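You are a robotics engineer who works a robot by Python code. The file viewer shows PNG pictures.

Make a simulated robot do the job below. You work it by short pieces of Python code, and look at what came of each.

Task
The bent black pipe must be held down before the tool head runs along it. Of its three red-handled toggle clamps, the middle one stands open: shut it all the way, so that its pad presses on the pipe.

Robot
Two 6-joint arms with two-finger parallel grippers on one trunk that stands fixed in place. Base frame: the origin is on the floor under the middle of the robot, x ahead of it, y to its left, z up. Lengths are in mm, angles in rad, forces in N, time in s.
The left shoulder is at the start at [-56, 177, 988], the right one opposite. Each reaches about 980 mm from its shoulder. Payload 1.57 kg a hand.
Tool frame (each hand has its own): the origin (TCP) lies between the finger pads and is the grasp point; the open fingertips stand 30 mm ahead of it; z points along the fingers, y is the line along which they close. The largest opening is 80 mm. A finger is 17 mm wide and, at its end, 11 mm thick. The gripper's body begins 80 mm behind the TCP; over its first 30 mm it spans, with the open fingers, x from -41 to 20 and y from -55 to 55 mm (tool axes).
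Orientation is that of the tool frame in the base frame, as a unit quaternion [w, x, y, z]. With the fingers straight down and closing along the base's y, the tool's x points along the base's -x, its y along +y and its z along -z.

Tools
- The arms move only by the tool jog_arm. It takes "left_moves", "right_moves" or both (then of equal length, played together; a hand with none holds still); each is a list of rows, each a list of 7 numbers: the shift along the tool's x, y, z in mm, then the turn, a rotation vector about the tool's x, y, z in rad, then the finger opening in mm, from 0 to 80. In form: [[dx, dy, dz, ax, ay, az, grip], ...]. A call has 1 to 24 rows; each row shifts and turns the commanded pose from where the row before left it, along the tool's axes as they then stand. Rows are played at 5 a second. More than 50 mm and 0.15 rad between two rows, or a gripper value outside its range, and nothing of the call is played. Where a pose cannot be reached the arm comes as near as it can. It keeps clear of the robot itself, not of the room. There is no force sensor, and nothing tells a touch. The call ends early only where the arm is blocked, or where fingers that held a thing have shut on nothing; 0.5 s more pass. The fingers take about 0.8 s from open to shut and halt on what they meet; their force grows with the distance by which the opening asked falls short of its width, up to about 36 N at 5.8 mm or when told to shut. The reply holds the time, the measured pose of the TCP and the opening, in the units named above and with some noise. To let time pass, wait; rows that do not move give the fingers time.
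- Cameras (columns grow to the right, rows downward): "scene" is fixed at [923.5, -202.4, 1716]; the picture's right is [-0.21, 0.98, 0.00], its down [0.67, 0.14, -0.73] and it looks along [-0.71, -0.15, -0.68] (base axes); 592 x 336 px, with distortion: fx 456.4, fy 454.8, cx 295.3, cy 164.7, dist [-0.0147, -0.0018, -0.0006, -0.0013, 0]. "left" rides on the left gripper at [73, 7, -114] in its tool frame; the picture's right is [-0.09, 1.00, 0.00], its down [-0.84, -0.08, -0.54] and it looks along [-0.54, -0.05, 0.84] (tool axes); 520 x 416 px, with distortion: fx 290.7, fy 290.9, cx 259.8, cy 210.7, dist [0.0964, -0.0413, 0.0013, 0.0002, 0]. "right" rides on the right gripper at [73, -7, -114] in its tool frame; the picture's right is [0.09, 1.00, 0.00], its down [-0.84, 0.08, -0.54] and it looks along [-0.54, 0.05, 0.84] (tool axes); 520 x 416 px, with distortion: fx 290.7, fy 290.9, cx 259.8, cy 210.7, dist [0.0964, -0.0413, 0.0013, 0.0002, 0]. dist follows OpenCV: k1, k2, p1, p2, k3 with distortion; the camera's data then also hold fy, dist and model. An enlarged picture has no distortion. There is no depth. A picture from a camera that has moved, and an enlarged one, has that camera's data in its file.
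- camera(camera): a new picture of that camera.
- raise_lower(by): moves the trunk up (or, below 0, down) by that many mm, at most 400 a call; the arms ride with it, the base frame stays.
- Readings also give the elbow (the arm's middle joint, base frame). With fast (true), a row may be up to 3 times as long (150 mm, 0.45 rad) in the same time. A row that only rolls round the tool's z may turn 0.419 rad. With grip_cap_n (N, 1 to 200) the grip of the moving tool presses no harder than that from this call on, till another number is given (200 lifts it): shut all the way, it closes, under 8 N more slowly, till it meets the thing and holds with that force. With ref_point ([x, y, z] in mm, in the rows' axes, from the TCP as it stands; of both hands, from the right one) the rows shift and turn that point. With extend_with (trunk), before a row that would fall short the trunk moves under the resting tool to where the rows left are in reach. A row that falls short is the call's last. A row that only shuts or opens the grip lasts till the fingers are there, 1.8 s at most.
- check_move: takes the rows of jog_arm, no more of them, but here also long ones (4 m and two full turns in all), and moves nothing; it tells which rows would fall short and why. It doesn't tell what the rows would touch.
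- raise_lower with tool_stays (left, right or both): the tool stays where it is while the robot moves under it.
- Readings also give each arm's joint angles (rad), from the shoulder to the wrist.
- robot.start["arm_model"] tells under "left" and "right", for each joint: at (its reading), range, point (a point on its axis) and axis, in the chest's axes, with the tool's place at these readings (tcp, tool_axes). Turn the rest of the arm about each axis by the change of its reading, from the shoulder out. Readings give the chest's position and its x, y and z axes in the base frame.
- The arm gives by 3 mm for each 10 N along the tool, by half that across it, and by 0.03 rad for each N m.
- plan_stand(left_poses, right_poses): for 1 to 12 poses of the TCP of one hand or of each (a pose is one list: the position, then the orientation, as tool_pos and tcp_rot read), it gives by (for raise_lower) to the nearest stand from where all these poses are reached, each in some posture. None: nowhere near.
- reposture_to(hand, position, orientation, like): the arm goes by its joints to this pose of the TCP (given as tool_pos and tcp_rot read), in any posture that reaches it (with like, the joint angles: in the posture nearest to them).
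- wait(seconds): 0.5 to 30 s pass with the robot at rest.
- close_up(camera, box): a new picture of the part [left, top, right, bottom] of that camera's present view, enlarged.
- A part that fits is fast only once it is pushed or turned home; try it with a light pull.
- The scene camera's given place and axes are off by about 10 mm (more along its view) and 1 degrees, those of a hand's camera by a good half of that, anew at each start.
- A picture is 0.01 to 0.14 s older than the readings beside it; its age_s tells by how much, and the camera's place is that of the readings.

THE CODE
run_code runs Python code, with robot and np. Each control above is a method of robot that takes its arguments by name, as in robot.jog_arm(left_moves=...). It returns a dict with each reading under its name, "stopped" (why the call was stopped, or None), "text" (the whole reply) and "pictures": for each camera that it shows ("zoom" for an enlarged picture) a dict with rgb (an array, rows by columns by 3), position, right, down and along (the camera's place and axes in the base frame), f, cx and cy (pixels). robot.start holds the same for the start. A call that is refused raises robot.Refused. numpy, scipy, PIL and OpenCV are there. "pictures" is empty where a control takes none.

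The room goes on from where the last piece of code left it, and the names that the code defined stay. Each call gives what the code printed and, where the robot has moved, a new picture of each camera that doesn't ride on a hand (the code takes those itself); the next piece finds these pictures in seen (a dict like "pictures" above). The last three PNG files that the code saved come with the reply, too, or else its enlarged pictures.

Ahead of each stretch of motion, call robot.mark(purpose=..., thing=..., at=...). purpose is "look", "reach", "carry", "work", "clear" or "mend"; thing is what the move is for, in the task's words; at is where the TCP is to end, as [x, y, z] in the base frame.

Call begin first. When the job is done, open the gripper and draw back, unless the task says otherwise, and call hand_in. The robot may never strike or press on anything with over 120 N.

Request:
begin()

```text
The code runs in /workdir/runs/start0.
time_s: 0.0
left_tool_pos: [491.4, -16.2, 1200.5]
left_tcp_rot: [0.0, 0.0, 1.0, -0.001]
left_gripper_width: 79.8
left_joint angles: [-0.382, 0.586, 0.0, 0.799, -0.054, 1.435, 0.386]
left_elbow: [160.9, 105.8, 1245.5]
right_tool_pos: [300.3, -412.0, 1287.1]
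right_tcp_rot: [0.0, -0.001, 1.0, 0.0]
right_gripper_width: 79.9
right_joint angles: [0.703, 0.115, 0.0, 0.784, 0.094, 1.459, -0.709]
right_elbow: [26.0, -200.1, 1319.4]
trunk travel left (down, up): [-271.0, 56.0]
chest position: [-84.3, 0.6, 992.5]
chest axes: [[0.9894, -0.0002, -0.145], [0.0002, 1.0, 0.0], [0.145, 0.0, 0.9894]]
at 0 s; pictures: scene
```

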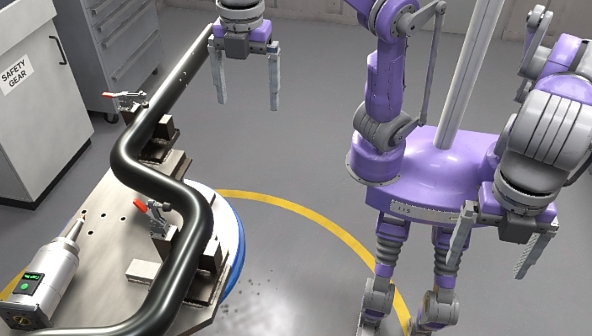

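```python
from PIL import Image
import cv2
print(robot.start.keys())
print(robot.start['arm_model'])
def save(p,name,s=1):
    im=Image.fromarray(p['rgb'])
    if s!=1: im=im.resize((int(im.width*s),int(im.height*s)),Image.LANCZOS)
    im.save(name)
S0=robot.camera(camera='scene')['pictures']['scene']
save(S0,'s.png',2)
L0=robot.camera(camera='left')['pictures']['left']; save(L0,'l.png',2)
R0=robot.camera(camera='right')['pictures']['right']; save(R0,'r.png',2)
print({k:v for k,v in L0.items() if k!='rgb'})
```

```text
dict_keys(['stopped', 'text', 'time_s', 'left_tool_pos', 'left_tcp_rot', 'left_gripper_width', 'left_joint angles', 'left_elbow', 'right_tool_pos', 'right_tcp_rot', 'right_gripper_width', 'right_joint angles', 'right_elbow', 'trunk travel left (down, up)', 'chest position', 'chest axes', 'pictures', 'arm_model'])
{'left': {'at': [-0.38275, 0.58626, 0.0, 0.79866, -0.05411, 1.43536, 0.38589], 'range': [[-2.25147, 2.25147], [-0.90757, 1.46608], [0.0, 0.0], [0.48869, 2.9147], [-2.86234, 2.86234], [-2.00713, 2.00713], [-3.00197, 3.00197]], 'point': [[30.0, 176.6, -161.9], [30.0, 176.6, 0.0], [82.8, 155.3, 85.8], [206.1, 105.6, 285.9], [416.7, 20.9, 506.9], [509.4, -16.5, 506.9], [518.9, -16.5, 442.6]], 'axis': [[0.0, 0.0, 1.0], [0.0, 0.0, 0.0], [0.0, 0.0, 0.0], [0.0, 0.0, 0.0], [-0.9276, 0.3735, 0.0], [0.3729, 0.9263, 0.0541], [-0.1453, 0.0007, 0.9894]], 'slides': [False, False, False, False, False, False, False], 'tcp': [541.4, -16.6, 289.3], 'tool_axes': [[-0.9894, 0.0006, -0.1453], [0.0007, 1.0, -0.0006], [0.1453, -0.0007, -0.9894]]}, 'right': {'at': [0.70319, 0.11537, 0.0, 0.78348, 0.0946, 1.45979, -0.70843], 'range': [[-2.25147, 2.25147], [-0.90757, 1.46608], [0.0, 0.0], [0.48869, 2.9147], [-2.86234, 2.86234], [-2.00713, 2.00713], [-3.00197, 3.00197]], 'point':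 [[30.0, -176.6, -161.9], [30.0, -176.6, 0.0], [39.0, -184.2, 102.3], [60.1, -202.1, 340.9], [230.7, -346.7, 565.3], [306.9, -411.4, 565.3], [316.4, -411.4, 501.0]], 'axis': [[0.0, 0.0, -1.0], [0.0, 0.0, 0.0], [0.0, 0.0, 0.0], [0.0, 0.0, 0.0], [0.7627, -0.6467, 0.0], [0.6438, 0.7593, 0.0945], [0.1452, 0.0, -0.9894]], 'slides': [False, False, False, False, False, False, False], 'tcp': [338.9, -411.4, 347.7], 'tool_axes': [[-0.9894, 0.0002, -0.1452], [0.0002, 1.0, 0.0], [0.1452, 0.0, -0.9894]]}}
{'position': array([ 420.1,   -8.3, 1314.6]), 'right': array([ 0.0949,  0.9955, -0.002 ]), 'down': array([ 0.8373, -0.0787,  0.5411]), 'along': array([ 0.5385, -0.0529, -0.841 ]), 'f': 290.7, 'cx': 259.8, 'cy': 210.7, 'fy': 290.9, 'dist': array([ 0.0964, -0.0413,  0.0013,  0.0002,  0.    ]), 'model': 'radial', 'age_s': 0.025}
at 0 s; pictures: s.png, l.png, r.png
```

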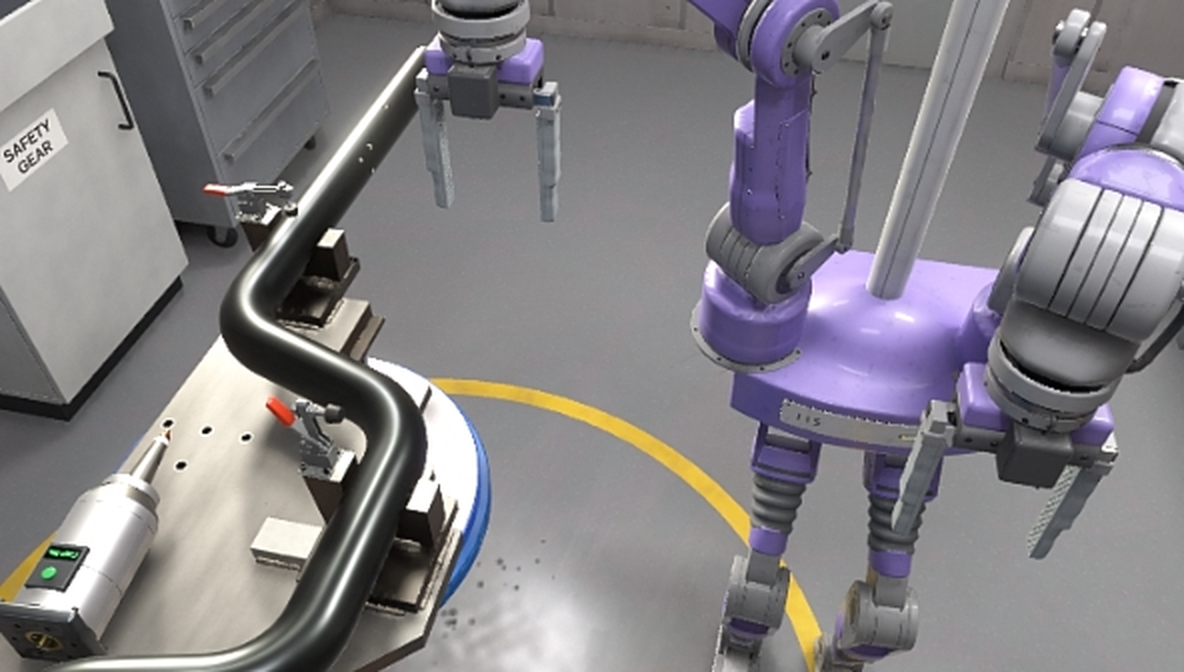

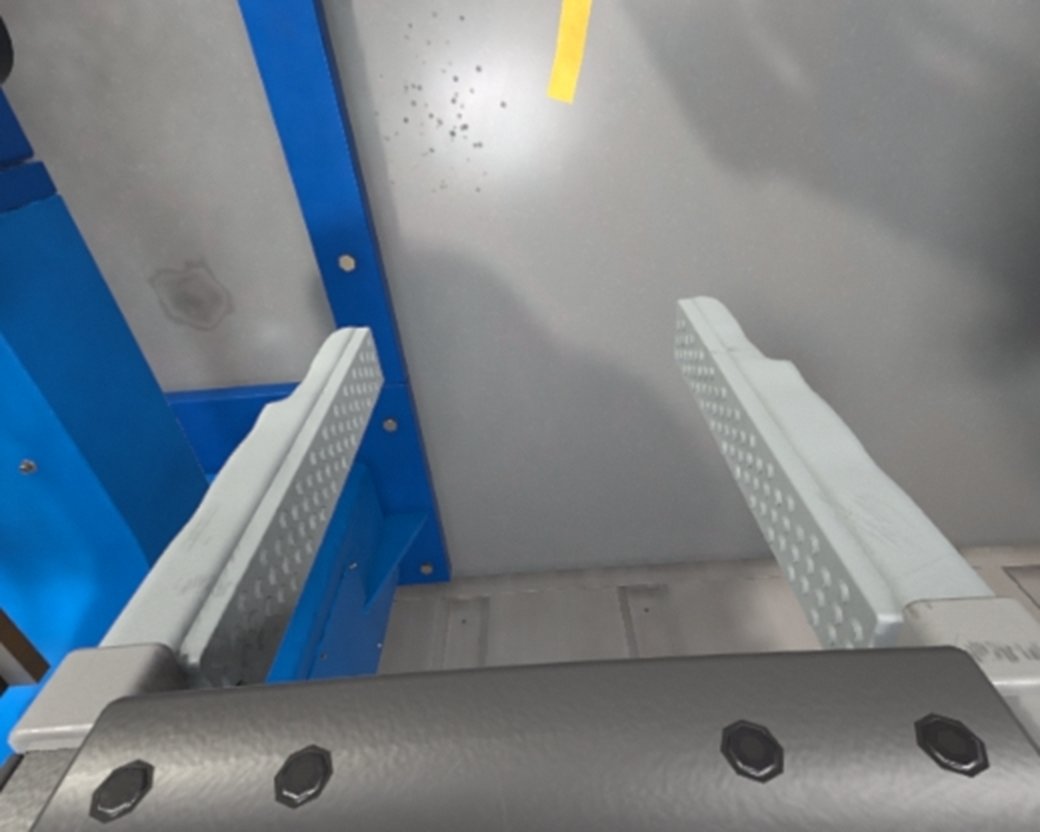

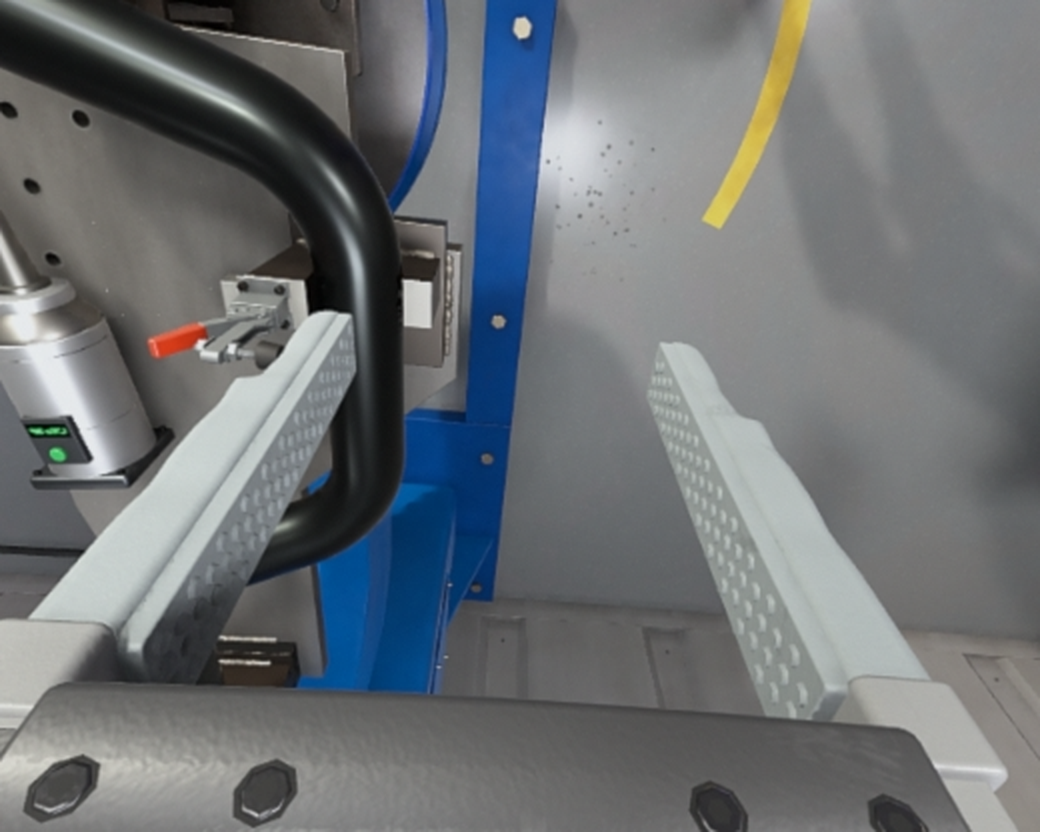

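```python
def zoom(cam,box,name):
    r=robot.close_up(camera=cam,box=box); p=r['pictures']['zoom']; save(p,name); return p
Z1=zoom('scene',[115,180,205,260],'z1.png')
Z2=zoom('scene',[90,70,180,150],'z2.png')
Z3=zoom('right',[60,110,180,206],'z3.png')
for Z in (Z1,Z2,Z3): print(Z['rgb'].shape,{k:v for k,v in Z.items() if k!='rgb'})
```

```text
(335, 592, 3) {'position': array([ 923.5, -202.4, 1716. ]), 'right': array([-0.207 ,  0.9783,  0.    ]), 'down': array([ 0.6701,  0.1417, -0.7287]), 'along': array([-0.7129, -0.1508, -0.6849]), 'f': 1896.9, 'cx': 858.7, 'cy': -64.1, 'age_s': 0.071}
(335, 592, 3) {'position': array([ 923.5, -202.4, 1716. ]), 'right': array([-0.207 ,  0.9783,  0.    ]), 'down': array([ 0.6701,  0.1417, -0.7287]), 'along': array([-0.7129, -0.1508, -0.6849]), 'f': 1898.9, 'cx': 963.5, 'cy': 395.8, 'age_s': 0.071}
(417, 520, 3) {'position': array([ 226.9, -416.2, 1403.4]), 'right': array([-9.280e-02,  9.957e-01, -4.000e-04]), 'down': array([0.8368, 0.0783, 0.5419]), 'along': array([ 0.5396,  0.0499, -0.8405]), 'f': 1285.4, 'cx': 860.7, 'cy': 438.0, 'age_s': 0.03}
at 0 s; pictures: z1.png, z2.png, z3.png
```

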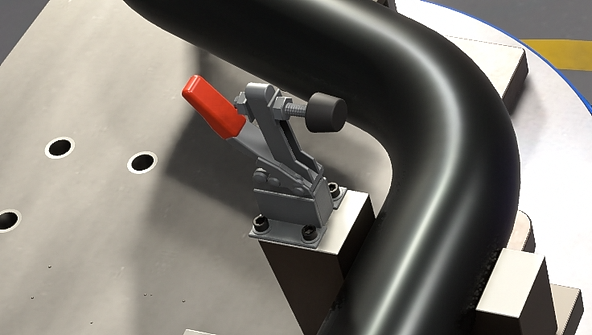

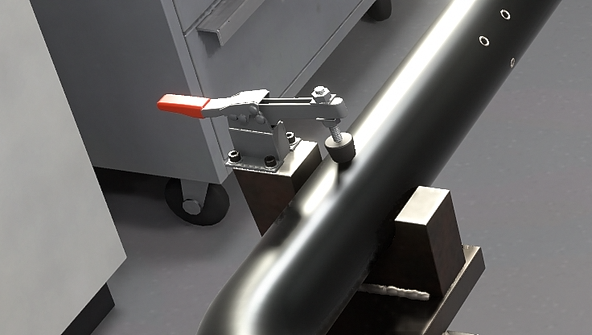

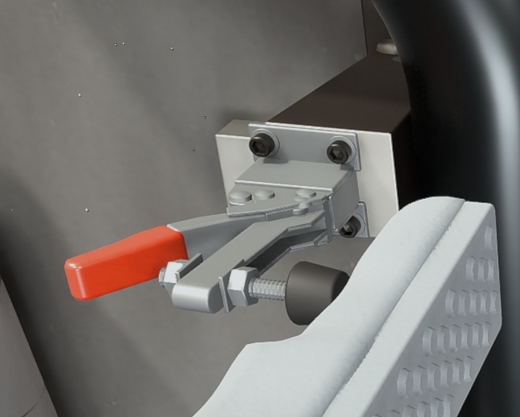

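```python
Z1=zoom('scene',[125,192,185,248],'z1.png'); save(Z1,'z1.png',2)
Z2=zoom('scene',[98,70,158,126],'z2.png'); save(Z2,'z2.png',2)
Z3=zoom('right',[68,125,155,195],'z3.png'); save(Z3,'z3.png',2)
for Z in (Z1,Z2,Z3): print(Z['rgb'].shape,{k:v for k,v in Z.items() if k!='rgb'})
```

```text
(335, 592, 3) {'position': array([ 923.5, -202.4, 1716. ]), 'right': array([-0.207 ,  0.9783,  0.    ]), 'down': array([ 0.6701,  0.1417, -0.7287]), 'along': array([-0.7129, -0.1508, -0.6849]), 'f': 2708.6, 'cx': 1129.1, 'cy': -162.9, 'age_s': 0.071}
(335, 592, 3) {'position': array([ 923.5, -202.4, 1716. ]), 'right': array([-0.207 ,  0.9783,  0.    ]), 'down': array([ 0.6701,  0.1417, -0.7287]), 'along': array([-0.7129, -0.1508, -0.6849]), 'f': 2712.7, 'cx': 1291.2, 'cy': 565.4, 'age_s': 0.071}
(417, 520, 3) {'position': array([ 226.9, -416.2, 1403.4]), 'right': array([-9.280e-02,  9.957e-01, -4.000e-04]), 'down': array([0.8368, 0.0783, 0.5419]), 'along': array([ 0.5396,  0.0499, -0.8405]), 'f': 1761.9, 'cx': 1135.3, 'cy': 510.3, 'age_s': 0.03}
at 0 s; pictures: z1.png, z2.png, z3.png
```

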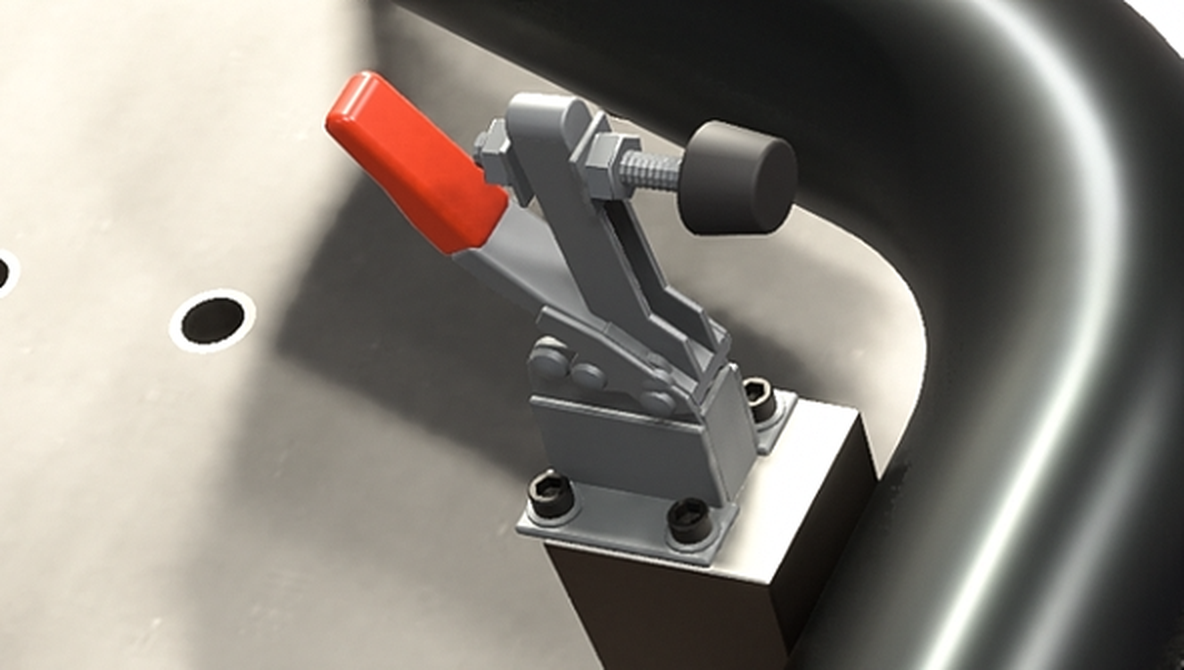

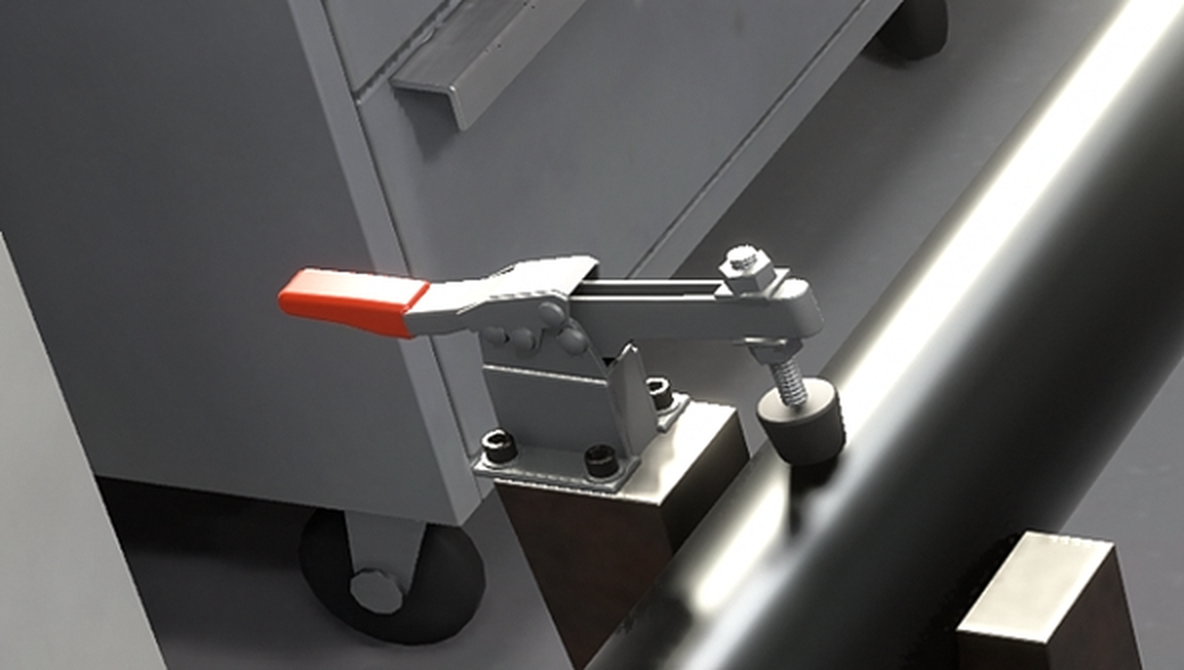

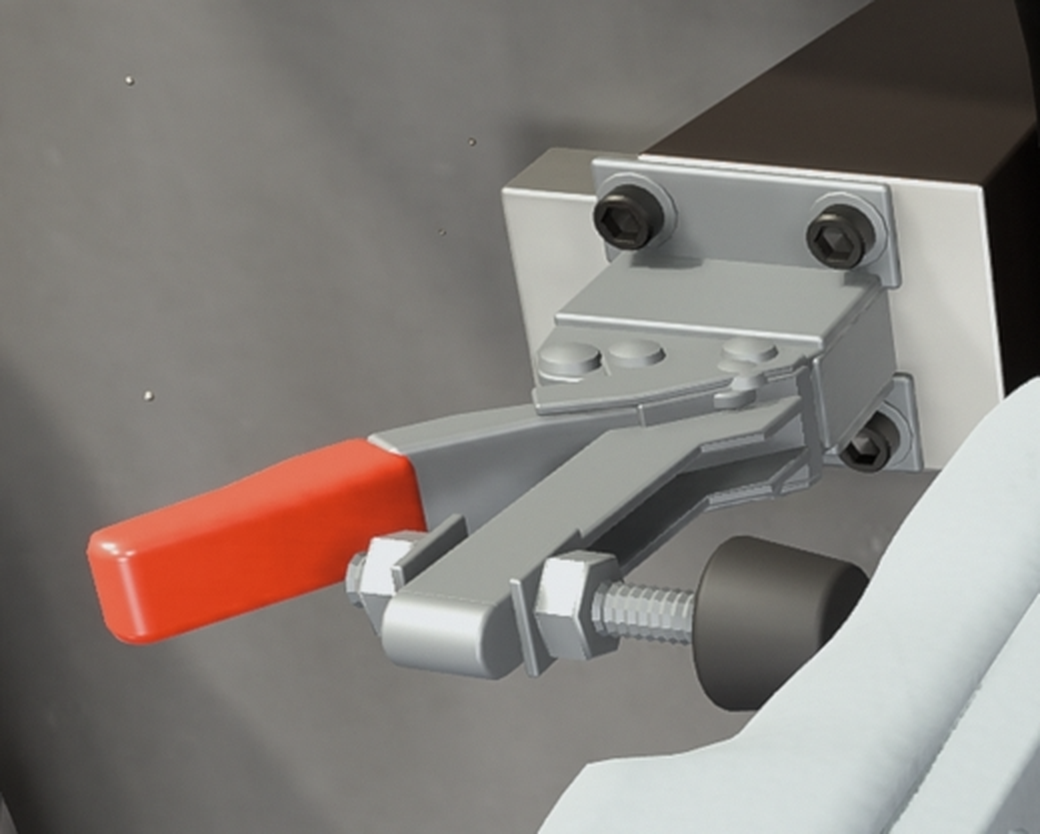

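```python
def ray(P,u,v,s=2):
    u=(u+.5)/s-.5; v=(v+.5)/s-.5
    if 'dist' in P:
        K=np.array([[P['f'],0,P['cx']],[0,P['fy'],P['cy']],[0,0,1]])
        x,y=cv2.undistortPoints(np.array([[[u,v]]],float),K,np.array(P['dist']))[0,0]
    else: x=(u-P['cx'])/P['f']; y=(v-P['cy'])/P['f']
    d=P['right']*x+P['down']*y+P['along']; return np.array(P['position']),d/np.linalg.norm(d)
def tri(*rs):
    A=sum(np.eye(3)-np.outer(d,d) for o,d in rs); b=sum((np.eye(3)-np.outer(d,d))@o for o,d in rs)
    p=np.linalg.solve(A,b); return p,[np.linalg.norm(np.cross(p-o,d)) for o,d in rs]
def onplane(r,p0,n):
    o,d=r; return o+d*((np.array(p0)-o)@n)/(d@n)
def proj(P,p,s=2):
    q=np.array(p)-P['position']; x=q@P['right']/(q@P['along']); y=q@P['down']/(q@P['along'])
    return np.array([(P['cx']+P['f']*x+.5)*s-.5,(P['cy']+P['f']*y+.5)*s-.5])
np.set_printoptions(precision=3,suppress=True)
F={'tip':((347,98),(110,590)),'arm':((545,100),(435,640)),'b1':((755,390),(835,243)),'b2':((688,514),(864,447)),'corner':((858,410),(980,186)),'thread':((650,172),(648,612))}
for k,(a,b) in F.items(): print(k,*tri(ray(Z1,*a),ray(Z3,*b)))
```

```text
tip [ 409.792 -626.883 1067.583] [np.float64(0.4961776744963273), np.float64(0.4961776744961609)]
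arm [ 409.058 -590.942 1074.194] [np.float64(0.08131029592980632), np.float64(0.08131029592978911)]
b1 [ 396.265 -577.438  989.526] [np.float64(0.3302764537035244), np.float64(0.3302764537033889)]
b2 [ 423.436 -577.544  989.253] [np.float64(0.5538366586422268), np.float64(0.5538366586421178)]
corner [ 390.652 -562.222  981.118] [np.float64(0.63189074293014), np.float64(0.6318907429301592)]
thread [ 410.422 -574.558 1061.987] [np.float64(0.3870552132440462), np.float64(0.3870552132444581)]
at 0 s; pictures: none, as the robot has not moved
```

```python
ez=np.array([0,0,1.]);ex=np.array([1.,0,0])
print('b3',onplane(ray(Z3,625,222),[0,0,989.4],ez),'b4',onplane(ray(Z1,548,490),[0,0,989.4],ez))
for n,uv in dict(r1=(550,362),r2=(588,376),r3=(657,402),r4=(660,373)).items(): print(n,onplane(ray(Z1,*uv),[418,0,0],ex))
for n,uv in dict(r1=(570,356),r2=(636,352),r3=(748,350),r4=(745,380),r5=(735,398)).items(): print(n,onplane(ray(Z3,*uv),[402,0,0],ex))
for n,uv in dict(tipa=(327,122),tipb=(340,122),redend_low=(450,254),redend_top=(480,246),).items(): print(n,onplane(ray(Z1,*uv),[417,0,0],ex))
print('redend top -x',tri(ray(Z1,510,203),ray(Z3,408,458)))
print('tip -x',tri(ray(Z1,368,74),ray(Z3,108,545)))
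print('tip +x',tri(ray(Z1,336,122),ray(Z3,128,638)))
# shut clamp
for z in (970,989.4,1010):
    bs=[onplane(ray(Z2,*uv),[0,0,z],ez) for uv in ((497,440),(601,455),(655,386))]
    print(z,bs,np.linalg.norm(bs[0]-bs[1]),np.linalg.norm(bs[2]-bs[1]))
```

```text
b3 [ 395.899 -602.304  989.4  ] b4 [ 423.585 -603.308  989.4  ]
r1 [ 418.    -599.007 1017.53 ]
r2 [ 418.    -592.706 1015.49 ]
r3 [ 418.    -581.283 1011.62 ]
r4 [ 418.    -578.996 1019.719]
r1 [ 402.    -599.139 1016.381]
r2 [ 402.    -592.63  1013.668]
r3 [ 402.    -580.903 1010.36 ]
r4 [ 402.    -578.202 1018.871]
r5 [ 402.    -577.484 1024.032]
tipa [ 417.    -625.772 1069.536]
tipb [ 417.    -623.376 1070.086]
redend_low [ 417.    -611.655 1040.678]
redend_top [ 417.    -605.539 1044.139]
redend top -x (array([ 404.758, -607.137, 1040.858]), [np.float64(0.31299222077374933), np.float64(0.3129922207738963)])
tip -x (array([ 404.409, -625.783, 1067.779]), [np.float64(0.45684691790357607), np.float64(0.45684691790338616)])
tip +x (array([ 415.188, -626.082, 1067.884]), [np.float64(0.5376969370019549), np.float64(0.5376969370020094)])
970 [array([  17.919, -889.093,  970.   ]), array([  18.334, -862.723,  970.   ]), array([  -9.511, -863.065,  970.   ])] 26.373408674658947 27.846518508216214
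989.4 [array([  41.469, -871.235,  989.4  ]), array([  41.873, -845.551,  989.4  ]), array([  14.752, -845.884,  989.4  ])] 25.68755863673888 27.12235971591143
1010 [array([  66.475, -852.273, 1010.   ]), array([  66.868, -827.317, 1010.   ]), array([  40.517, -827.64 , 1010.   ])] 24.95928488513301 26.3534075962475
at 0 s; pictures: none, as the robot has not moved
```

```python
off=np.array([381.6,268.2,0])
def sh(uv,dx): return onplane(ray(Z2,*uv),[28.3+dx,0,0],ex)+off
for n,uv,dx in [('tip+x top',(284,291),6),('tip-x top',(302,269),-6),('tip +x bottom',(284,312),6.5),('red end top +x',(408,309),6.5),('red end top -x',(429,283),-6.5),('red end bottom',(411,338),6.5),('r1',(494,336),8),('r2',(525,340),8),('r3',(572,342),8),('r4',(552,314),8),('handle front top',(597,260),-7),('pad bottom',(812,450),0),('spindle top',(741,254),0),('arm end',(815,305),0)]:
    print(n,sh(uv,dx))
# surroundings
Z4=zoom('right',[0,0,260,208],'z4.png'); save(Z4,'z4.png',2)
Z5=zoom('scene',[0,170,260,336],'z5.png'); save(Z5,'z5.png',2)
Z6=zoom('right',[0,100,260,308],'z6.png'); save(Z6,'z6.png',2)
```

```text
tip+x top [ 415.9   -650.563 1018.232]
tip-x top [ 403.9   -653.569 1015.738]
tip +x bottom [ 416.4   -652.045 1012.683]
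red end top +x [ 416.4   -619.969 1018.078]
red end top -x [ 403.4   -622.394 1016.013]
red end bottom [ 416.4   -621.65  1009.999]
r1 [ 417.9   -599.196 1014.806]
r2 [ 417.9   -591.67  1014.815]
r3 [ 417.9   -579.973 1015.968]
r4 [ 417.9   -582.835 1023.061]
handle front top [ 402.9   -578.253 1028.067]
pad bottom [ 409.9   -532.962  987.805]
spindle top [ 409.9   -537.184 1040.033]
arm end [ 409.9   -522.413 1028.686]
at 0 s; pictures: z4.png, z5.png, z6.png
```

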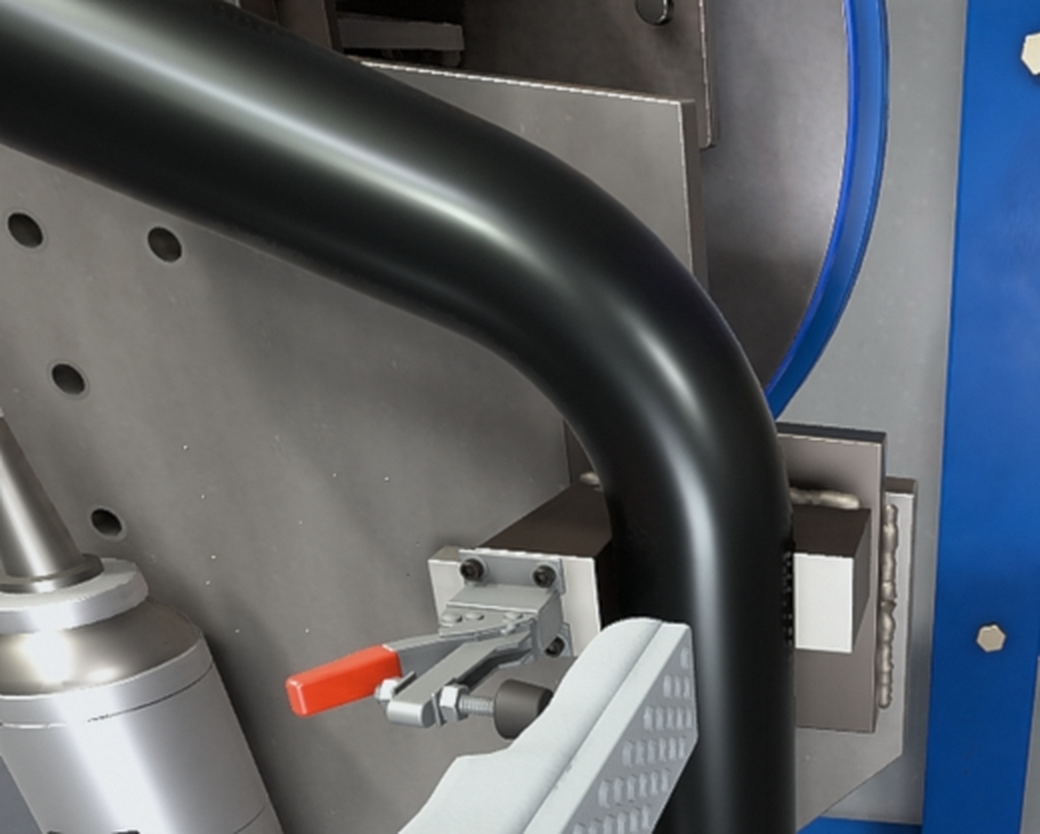

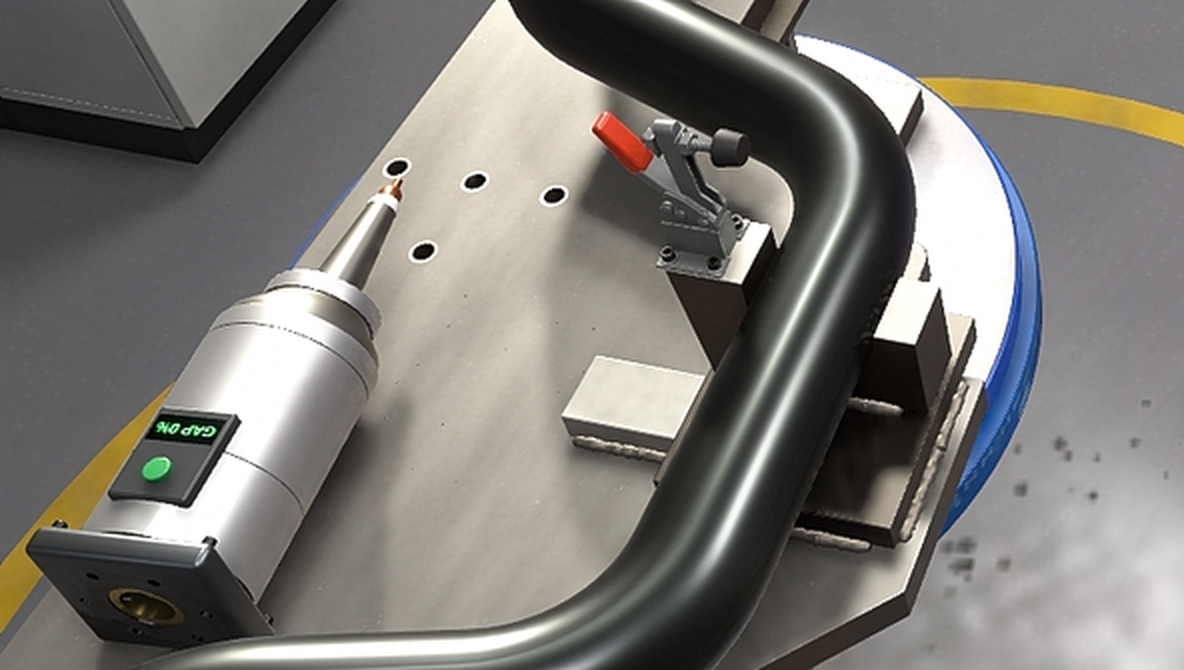

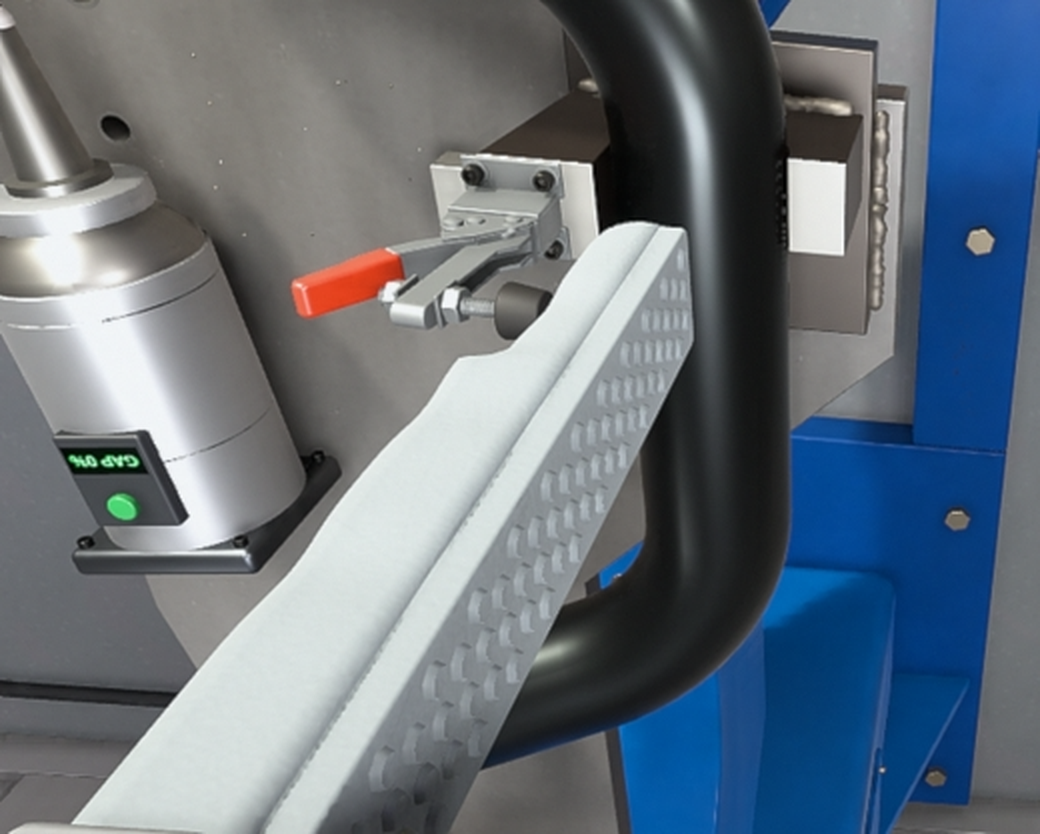

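```python
from scipy.spatial.transform import Rotation as Rot
def Rq(q): return Rot.from_quat([q[1],q[2],q[3],q[0]]).as_matrix()
Rt=Rq(robot.start['right_tcp_rot']); cmd=np.array(robot.start['right_tool_pos'],float)
def rows_for(pts,grips,start):
    rows=[];p=np.array(start,float)
    for q,g in zip(pts,grips):
        rows.append([*map(float,Rt.T@(np.array(q)-p)),0,0,0,float(g)]); p=np.array(q)
    return rows
print(robot.check_move(right_moves=rows_for([[410,-621,1140],[410,-621,1098],[410,-640,1070],[410,-645,1030]],[0]*4,cmd))['text'])
```

```text
every row is in reach
at 0 s; pictures: scene
```

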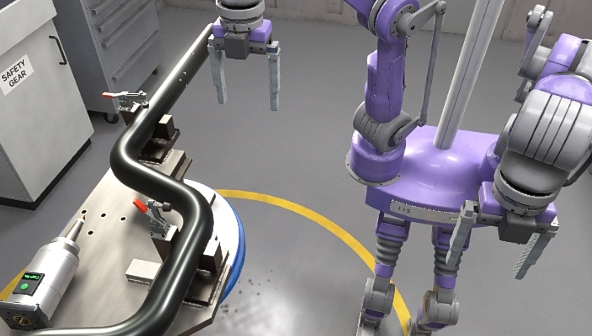

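```python
def go(pts,grips=None):
    global cmd
    if grips is None: grips=[0]*len(pts)
    r=robot.jog_arm(right_moves=rows_for(pts,grips,cmd)); cmd=np.array(pts[-1],float)
    print('stopped',r['stopped'],'cmd',cmd,'meas',r['right_tool_pos'],r['right_tcp_rot'],r['right_gripper_width'],r['chest position'])
    return r
goal=np.array([410,-621,1138.])
robot.mark(purpose='reach',thing='red handle of the middle toggle clamp',at=goal.tolist())
c=np.array([400,-603,1235.]); n=11
ts=[(1-np.cos(np.pi*(i+1)/n))/2 for i in range(n)]
pts=[(1-t)**2*cmd+2*t*(1-t)*c+t*t*goal for t in ts]
print(max(np.linalg.norm(np.diff([cmd]+pts,axis=0),axis=1)))
r=go(pts,[65,50,35,20,0,0,0,0,0,0,0])
R1=robot.camera(camera='right')['pictures']['right']; save(R1,'r.png',2)
Z7=zoom('right',[200,100,330,204],'z7.png'); save(Z7,'z7.png',2)
Z8=zoom('scene',[100,160,190,250],'z8.png'); save(Z8,'z8.png',2)
```

```text
43.818753088848574
stopped None cmd [ 410. -621. 1138.] meas [362.0, -531.6, 1240.8] [0.0, -0.001, 1.0, 0.0] 0.0 [-85.9, -0.0, 993.5]
at 2 s; pictures: scene, r.png, z7.png, z8.png
```

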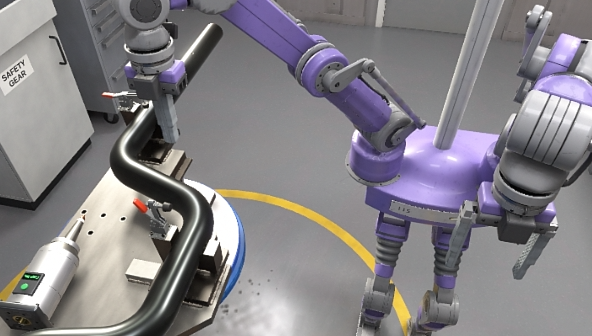

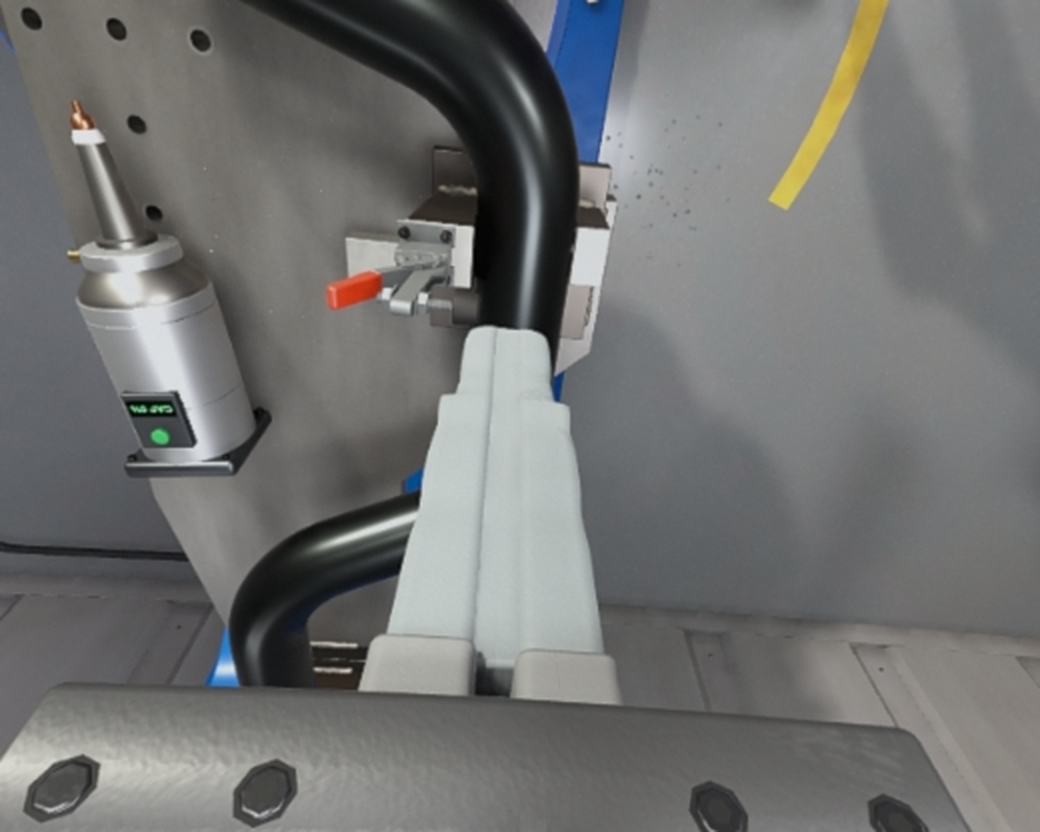

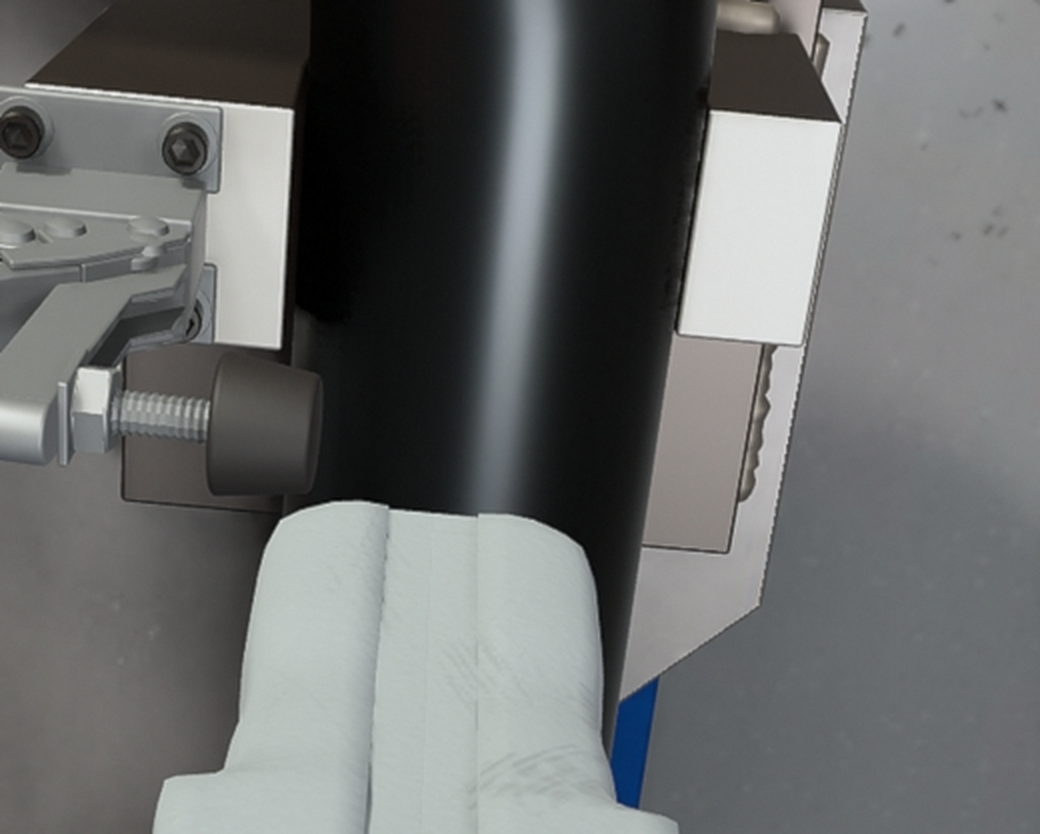

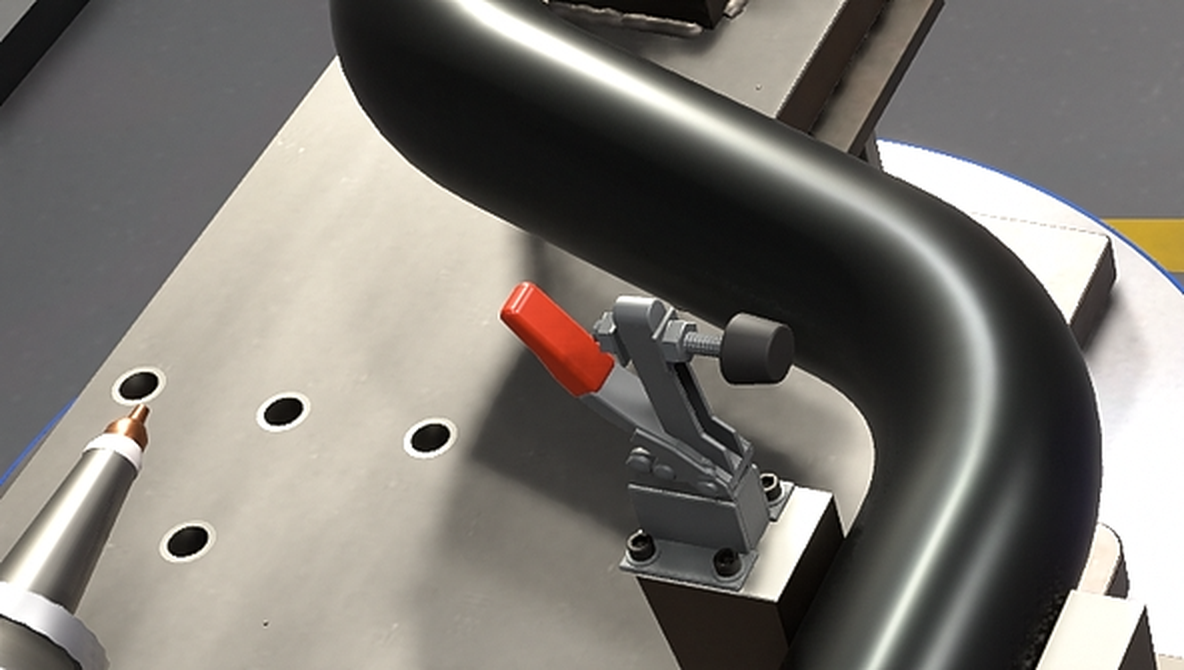

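```python
print(r['text']); print(np.array(pts))
Z9=zoom('right',[155,100,242,170],'z9.png'); save(Z9,'z9.png',2)
for k,(a,b) in F.items(): print(k,proj(Z9,tri(ray(Z1,*a),ray(Z3,*b))[0]))
tp=np.array(r['right_tool_pos'])
print('finger edge',proj(Z7,tp+[-8.5,0,-30]), onplane(ray(Z7,433,513),tp+[0,0,-30],ez)-tp)
```

```text
time_s: 1.5
left_tool_pos: [491.3, -16.0, 1200.9]
left_tcp_rot: [0.0, 0.0, 1.0, -0.002]
left_gripper_width: 79.8
left_joint angles: [-0.382, 0.586, 0.0, 0.798, -0.054, 1.435, 0.386]
left_elbow: [160.9, 105.8, 1245.5]
right_tool_pos: [362.0, -531.6, 1240.8]
right_tcp_rot: [0.0, -0.001, 1.0, 0.0]
right_gripper_width: 0.0
right_joint angles: [0.799, 0.628, 0.0, 0.663, 0.106, 1.471, -0.805]
right_elbow: [123.4, -318.7, 1240.8]
right hand out of reach, approached as far as the arm can: row 5 (row 5: the arm can't take that pose from this posture; short by 17.0 mm and 0.0 rad)
right joints allow a turn about the tool's z of: [3.665, -2.094]
trunk travel left (down, up): [-271.0, 56.0]
chest position: [-85.9, -0.0, 993.5]
chest axes: [[0.9895, -0.0001, -0.1446], [0.0, 1.0, -0.0006], [0.1446, 0.0006, 0.9895]]
[[ 304.302 -419.666 1284.971]
 [ 315.562 -441.231 1278.546]
 [ 332.039 -472.77  1267.781]
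 [ 350.92  -508.875 1252.807]
 [ 369.315 -544.002 1234.157]
 [ 384.927 -573.746 1212.938]
 [ 396.491 -595.697 1190.869]
 [ 403.877 -609.636 1170.141]
 [ 407.847 -617.053 1153.116]
 [ 409.558 -620.2   1141.911]
 [ 410.    -621.    1138.   ]]
tip [ 80.495 603.101]
arm [487.729 660.582]
b1 [764.86  240.045]
b2 [759.908 492.833]
corner [920.907 176.769]
thread [700.539 637.766]
finger edge [475.704 527.649] [ -9.287  -2.918 -30.   ]
at 2 s; pictures: z9.png
```

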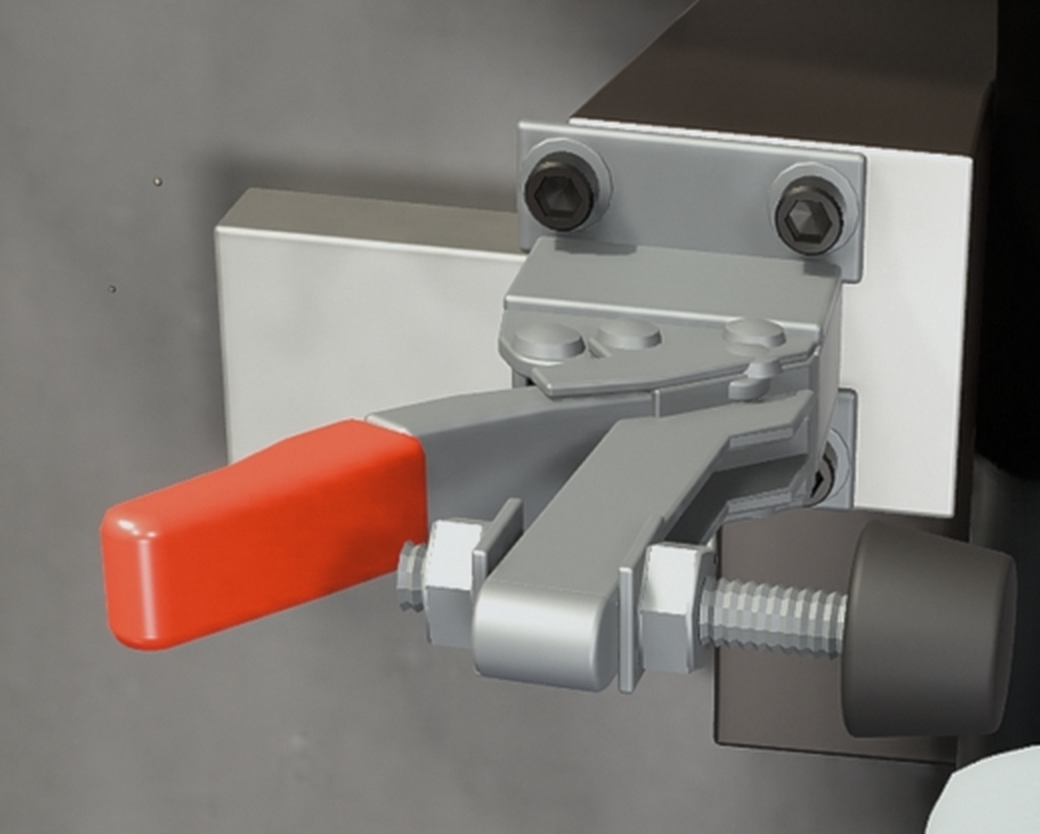

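```python
Z10=zoom('scene',[140,100,200,156],'z10.png'); save(Z10,'z10.png',2)
for d in ([8.5,0,-30],[8.5,-11,-30],[8.5,11,-30],[-8.5,11,-30]): print(proj(Z10,tp+d))
Z11=zoom('scene',[430,220,550,290],'z11.png'); save(Z11,'z11.png',2)
lp=np.array(r['left_tool_pos'])
for d in ([8.5,-40,-30],[8.5,40,-30]): print(proj(Z11,lp+d))
```

```text
[655.932 435.725]
[585.053 425.732]
[727.109 445.759]
[771.545 373.38 ]
[266.092 357.658]
[818.208 450.054]
at 2 s; pictures: z10.png, z11.png
```

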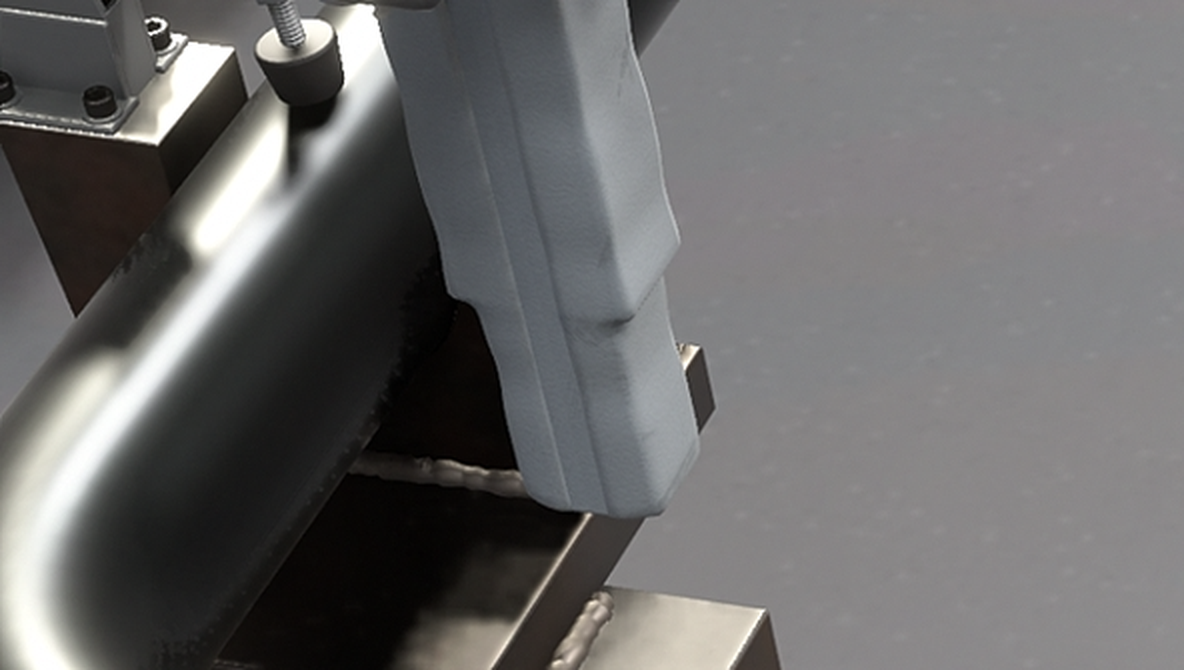

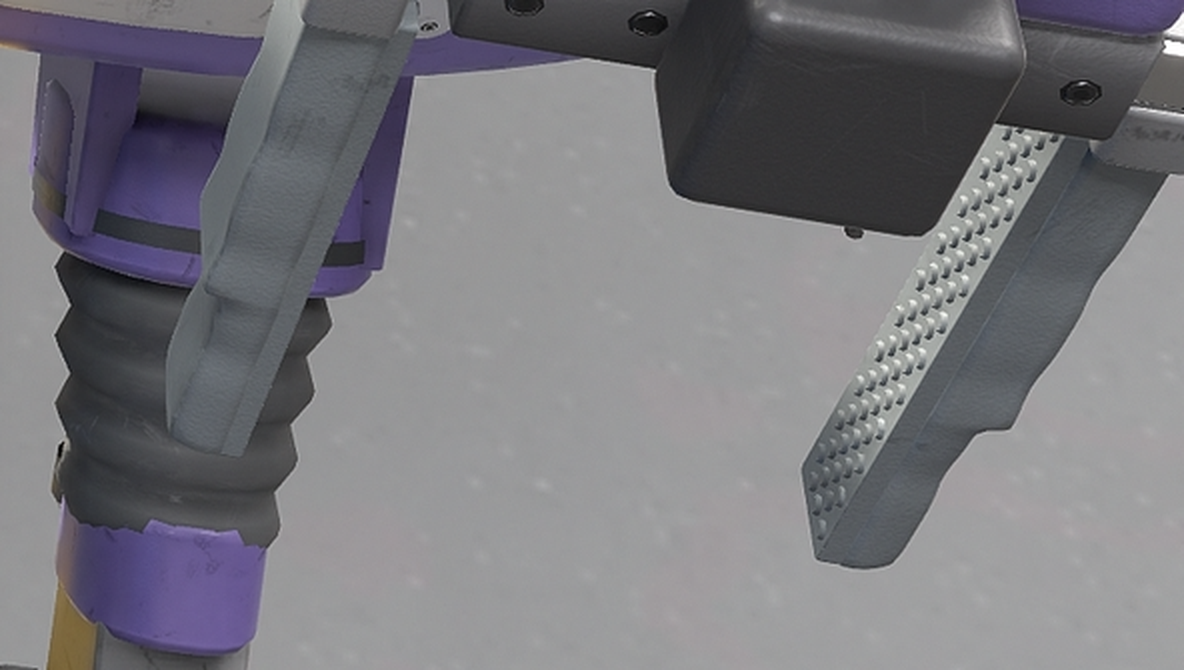

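```python
from scipy.optimize import least_squares
def corr(P,x):
    Q=dict(P); Rr=Rot.from_rotvec(x[3:6]).as_matrix()
    Q['position']=np.array(P['position'])+x[:3]
    for k in('right','down','along'): Q[k]=Rr@P[k]
    return Q
def res(P,p,uv):
    o,d=ray(P,*uv); e=(p-o)-d*((p-o)@d); return e
obs={'tipm':[('s',Z1,(366,76)),('h',Z3,(112,548)),('h',Z9,(130,528))],
'tipp':[('s',Z1,(338,120)),('h',Z3,(132,636)),('h',Z9,(140,642))],
'b1':[('s',Z1,(755,390)),('h',Z3,(835,243)),('h',Z9,(807,222))],
'b2':[('s',Z1,(688,514)),('h',Z3,(864,447))],
'b3':[('h',Z3,(623,222)),('h',Z9,(558,197))],
'corner':[('s',Z1,(858,410)),('h',Z3,(980,186)),('h',Z9,(971,157))],
'corner2':[('s',Z1,(769,583)),('h',Z9,(952,516))],
'thread':[('s',Z1,(653,172)),('h',Z3,(648,612)),('h',Z9,(775,617))],
'redtop':[('s',Z1,(508,201)),('h',Z3,(408,458)),('h',Z9,(418,440))],
'blk':[('s',Z5,(596,356)),('h',Z3,(503,190)),('h',Z9,(217,229))],
'speck1':[('h',Z3,(472,142)),('h',Z9,(158,182))],
'hole1':[('s',Z5,(554,195)),('h',Z4,(164,244)),('h',R1,(200,40))],
'hole4':[('s',Z5,(424,251)),('h',Z4,(68,379)),('h',R1,(136,124))],
'button':[('s',Z5,(156,468)),('h',Z6,(122,507)),('h',R1,(159,437))],
}
p0=np.array(robot.start['right_tool_pos'])
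known=[('h',Z7,tp+[-8.5,0,-30],(433,513),.4),('h',R0,p0+[-8.5,-40,-30],(351,315),.7),('h',R0,p0+[-8.5,40,-30],(661,343),.7),
('s',Z10,tp+[8.5,0,-30],(590,512),.7),('s',Z11,lp+[8.5,-40,-30],(243,456),1),('s',Z11,lp+[8.5,40,-30],(816,560),1)]
def ba():
    names=list(obs)
    def f(x):
        c={'s':x[:6],'h':x[6:12]}; out=[x[:3]/10,x[3:6]/.017,x[6:9]/4,x[9:12]/.008]
        for i,n in enumerate(names):
            for k,P,uv in obs[n]: out.append(res(corr(P,c[k]),x[12+3*i:15+3*i],uv)/.6)
        for k,P,p,uv,s in known: out.append(res(corr(P,c[k]),p,uv)/s)
        return np.concatenate(out)
    x0=np.concatenate([np.zeros(12)]+[tri(*[ray(P,*uv) for k,P,uv in obs[n]])[0] for n in names])
    s=least_squares(f,x0,x_scale='jac'); sd=np.sqrt(np.diag(np.linalg.inv(s.jac.T@s.jac)))
    print(s.cost,s.x[:12])
    for i,n in enumerate(names): print(n,s.x[12+3*i:15+3*i],sd[12+3*i:15+3*i])
    return s.x[:6],s.x[6:12]
cs,ch=ba()
```

```text
12.64763848173276 [-18.371   6.678   0.651  -0.002  -0.      0.006   2.4     3.19   -2.908
  -0.003   0.004  -0.003]
tipm [ 397.885 -615.632 1079.498] [0.806 0.685 1.192]
tipp [ 407.566 -615.639 1079.657] [0.804 0.677 1.185]
b1 [ 389.81  -569.194 1003.576] [1.177 0.783 1.376]
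b2 [ 415.923 -569.175 1002.788] [1.226 0.869 1.462]
b3 [ 390.408 -594.48  1001.365] [1.563 1.171 3.26 ]
corner [ 384.331 -554.215  995.579] [1.239 0.797 1.394]
corner2 [ 421.485 -554.375  995.42 ] [1.229 0.793 1.426]
thread [ 402.928 -565.106 1074.412] [0.871 0.619 1.148]
redtop [ 397.722 -597.759 1053.7  ] [0.919 0.697 1.24 ]
blk [ 424.244 -652.83   909.163] [1.485 1.117 1.829]
speck1 [ 424.01  -664.554  891.979] [2.072 1.804 4.442]
hole1 [ 313.74  -740.012  890.725] [1.563 1.585 2.356]
hole4 [ 367.503 -793.311  890.483] [1.447 1.631 2.233]
button [ 566.275 -782.019  979.814] [1.057 1.117 1.771]
at 2 s; pictures: none, as the robot has not moved
```

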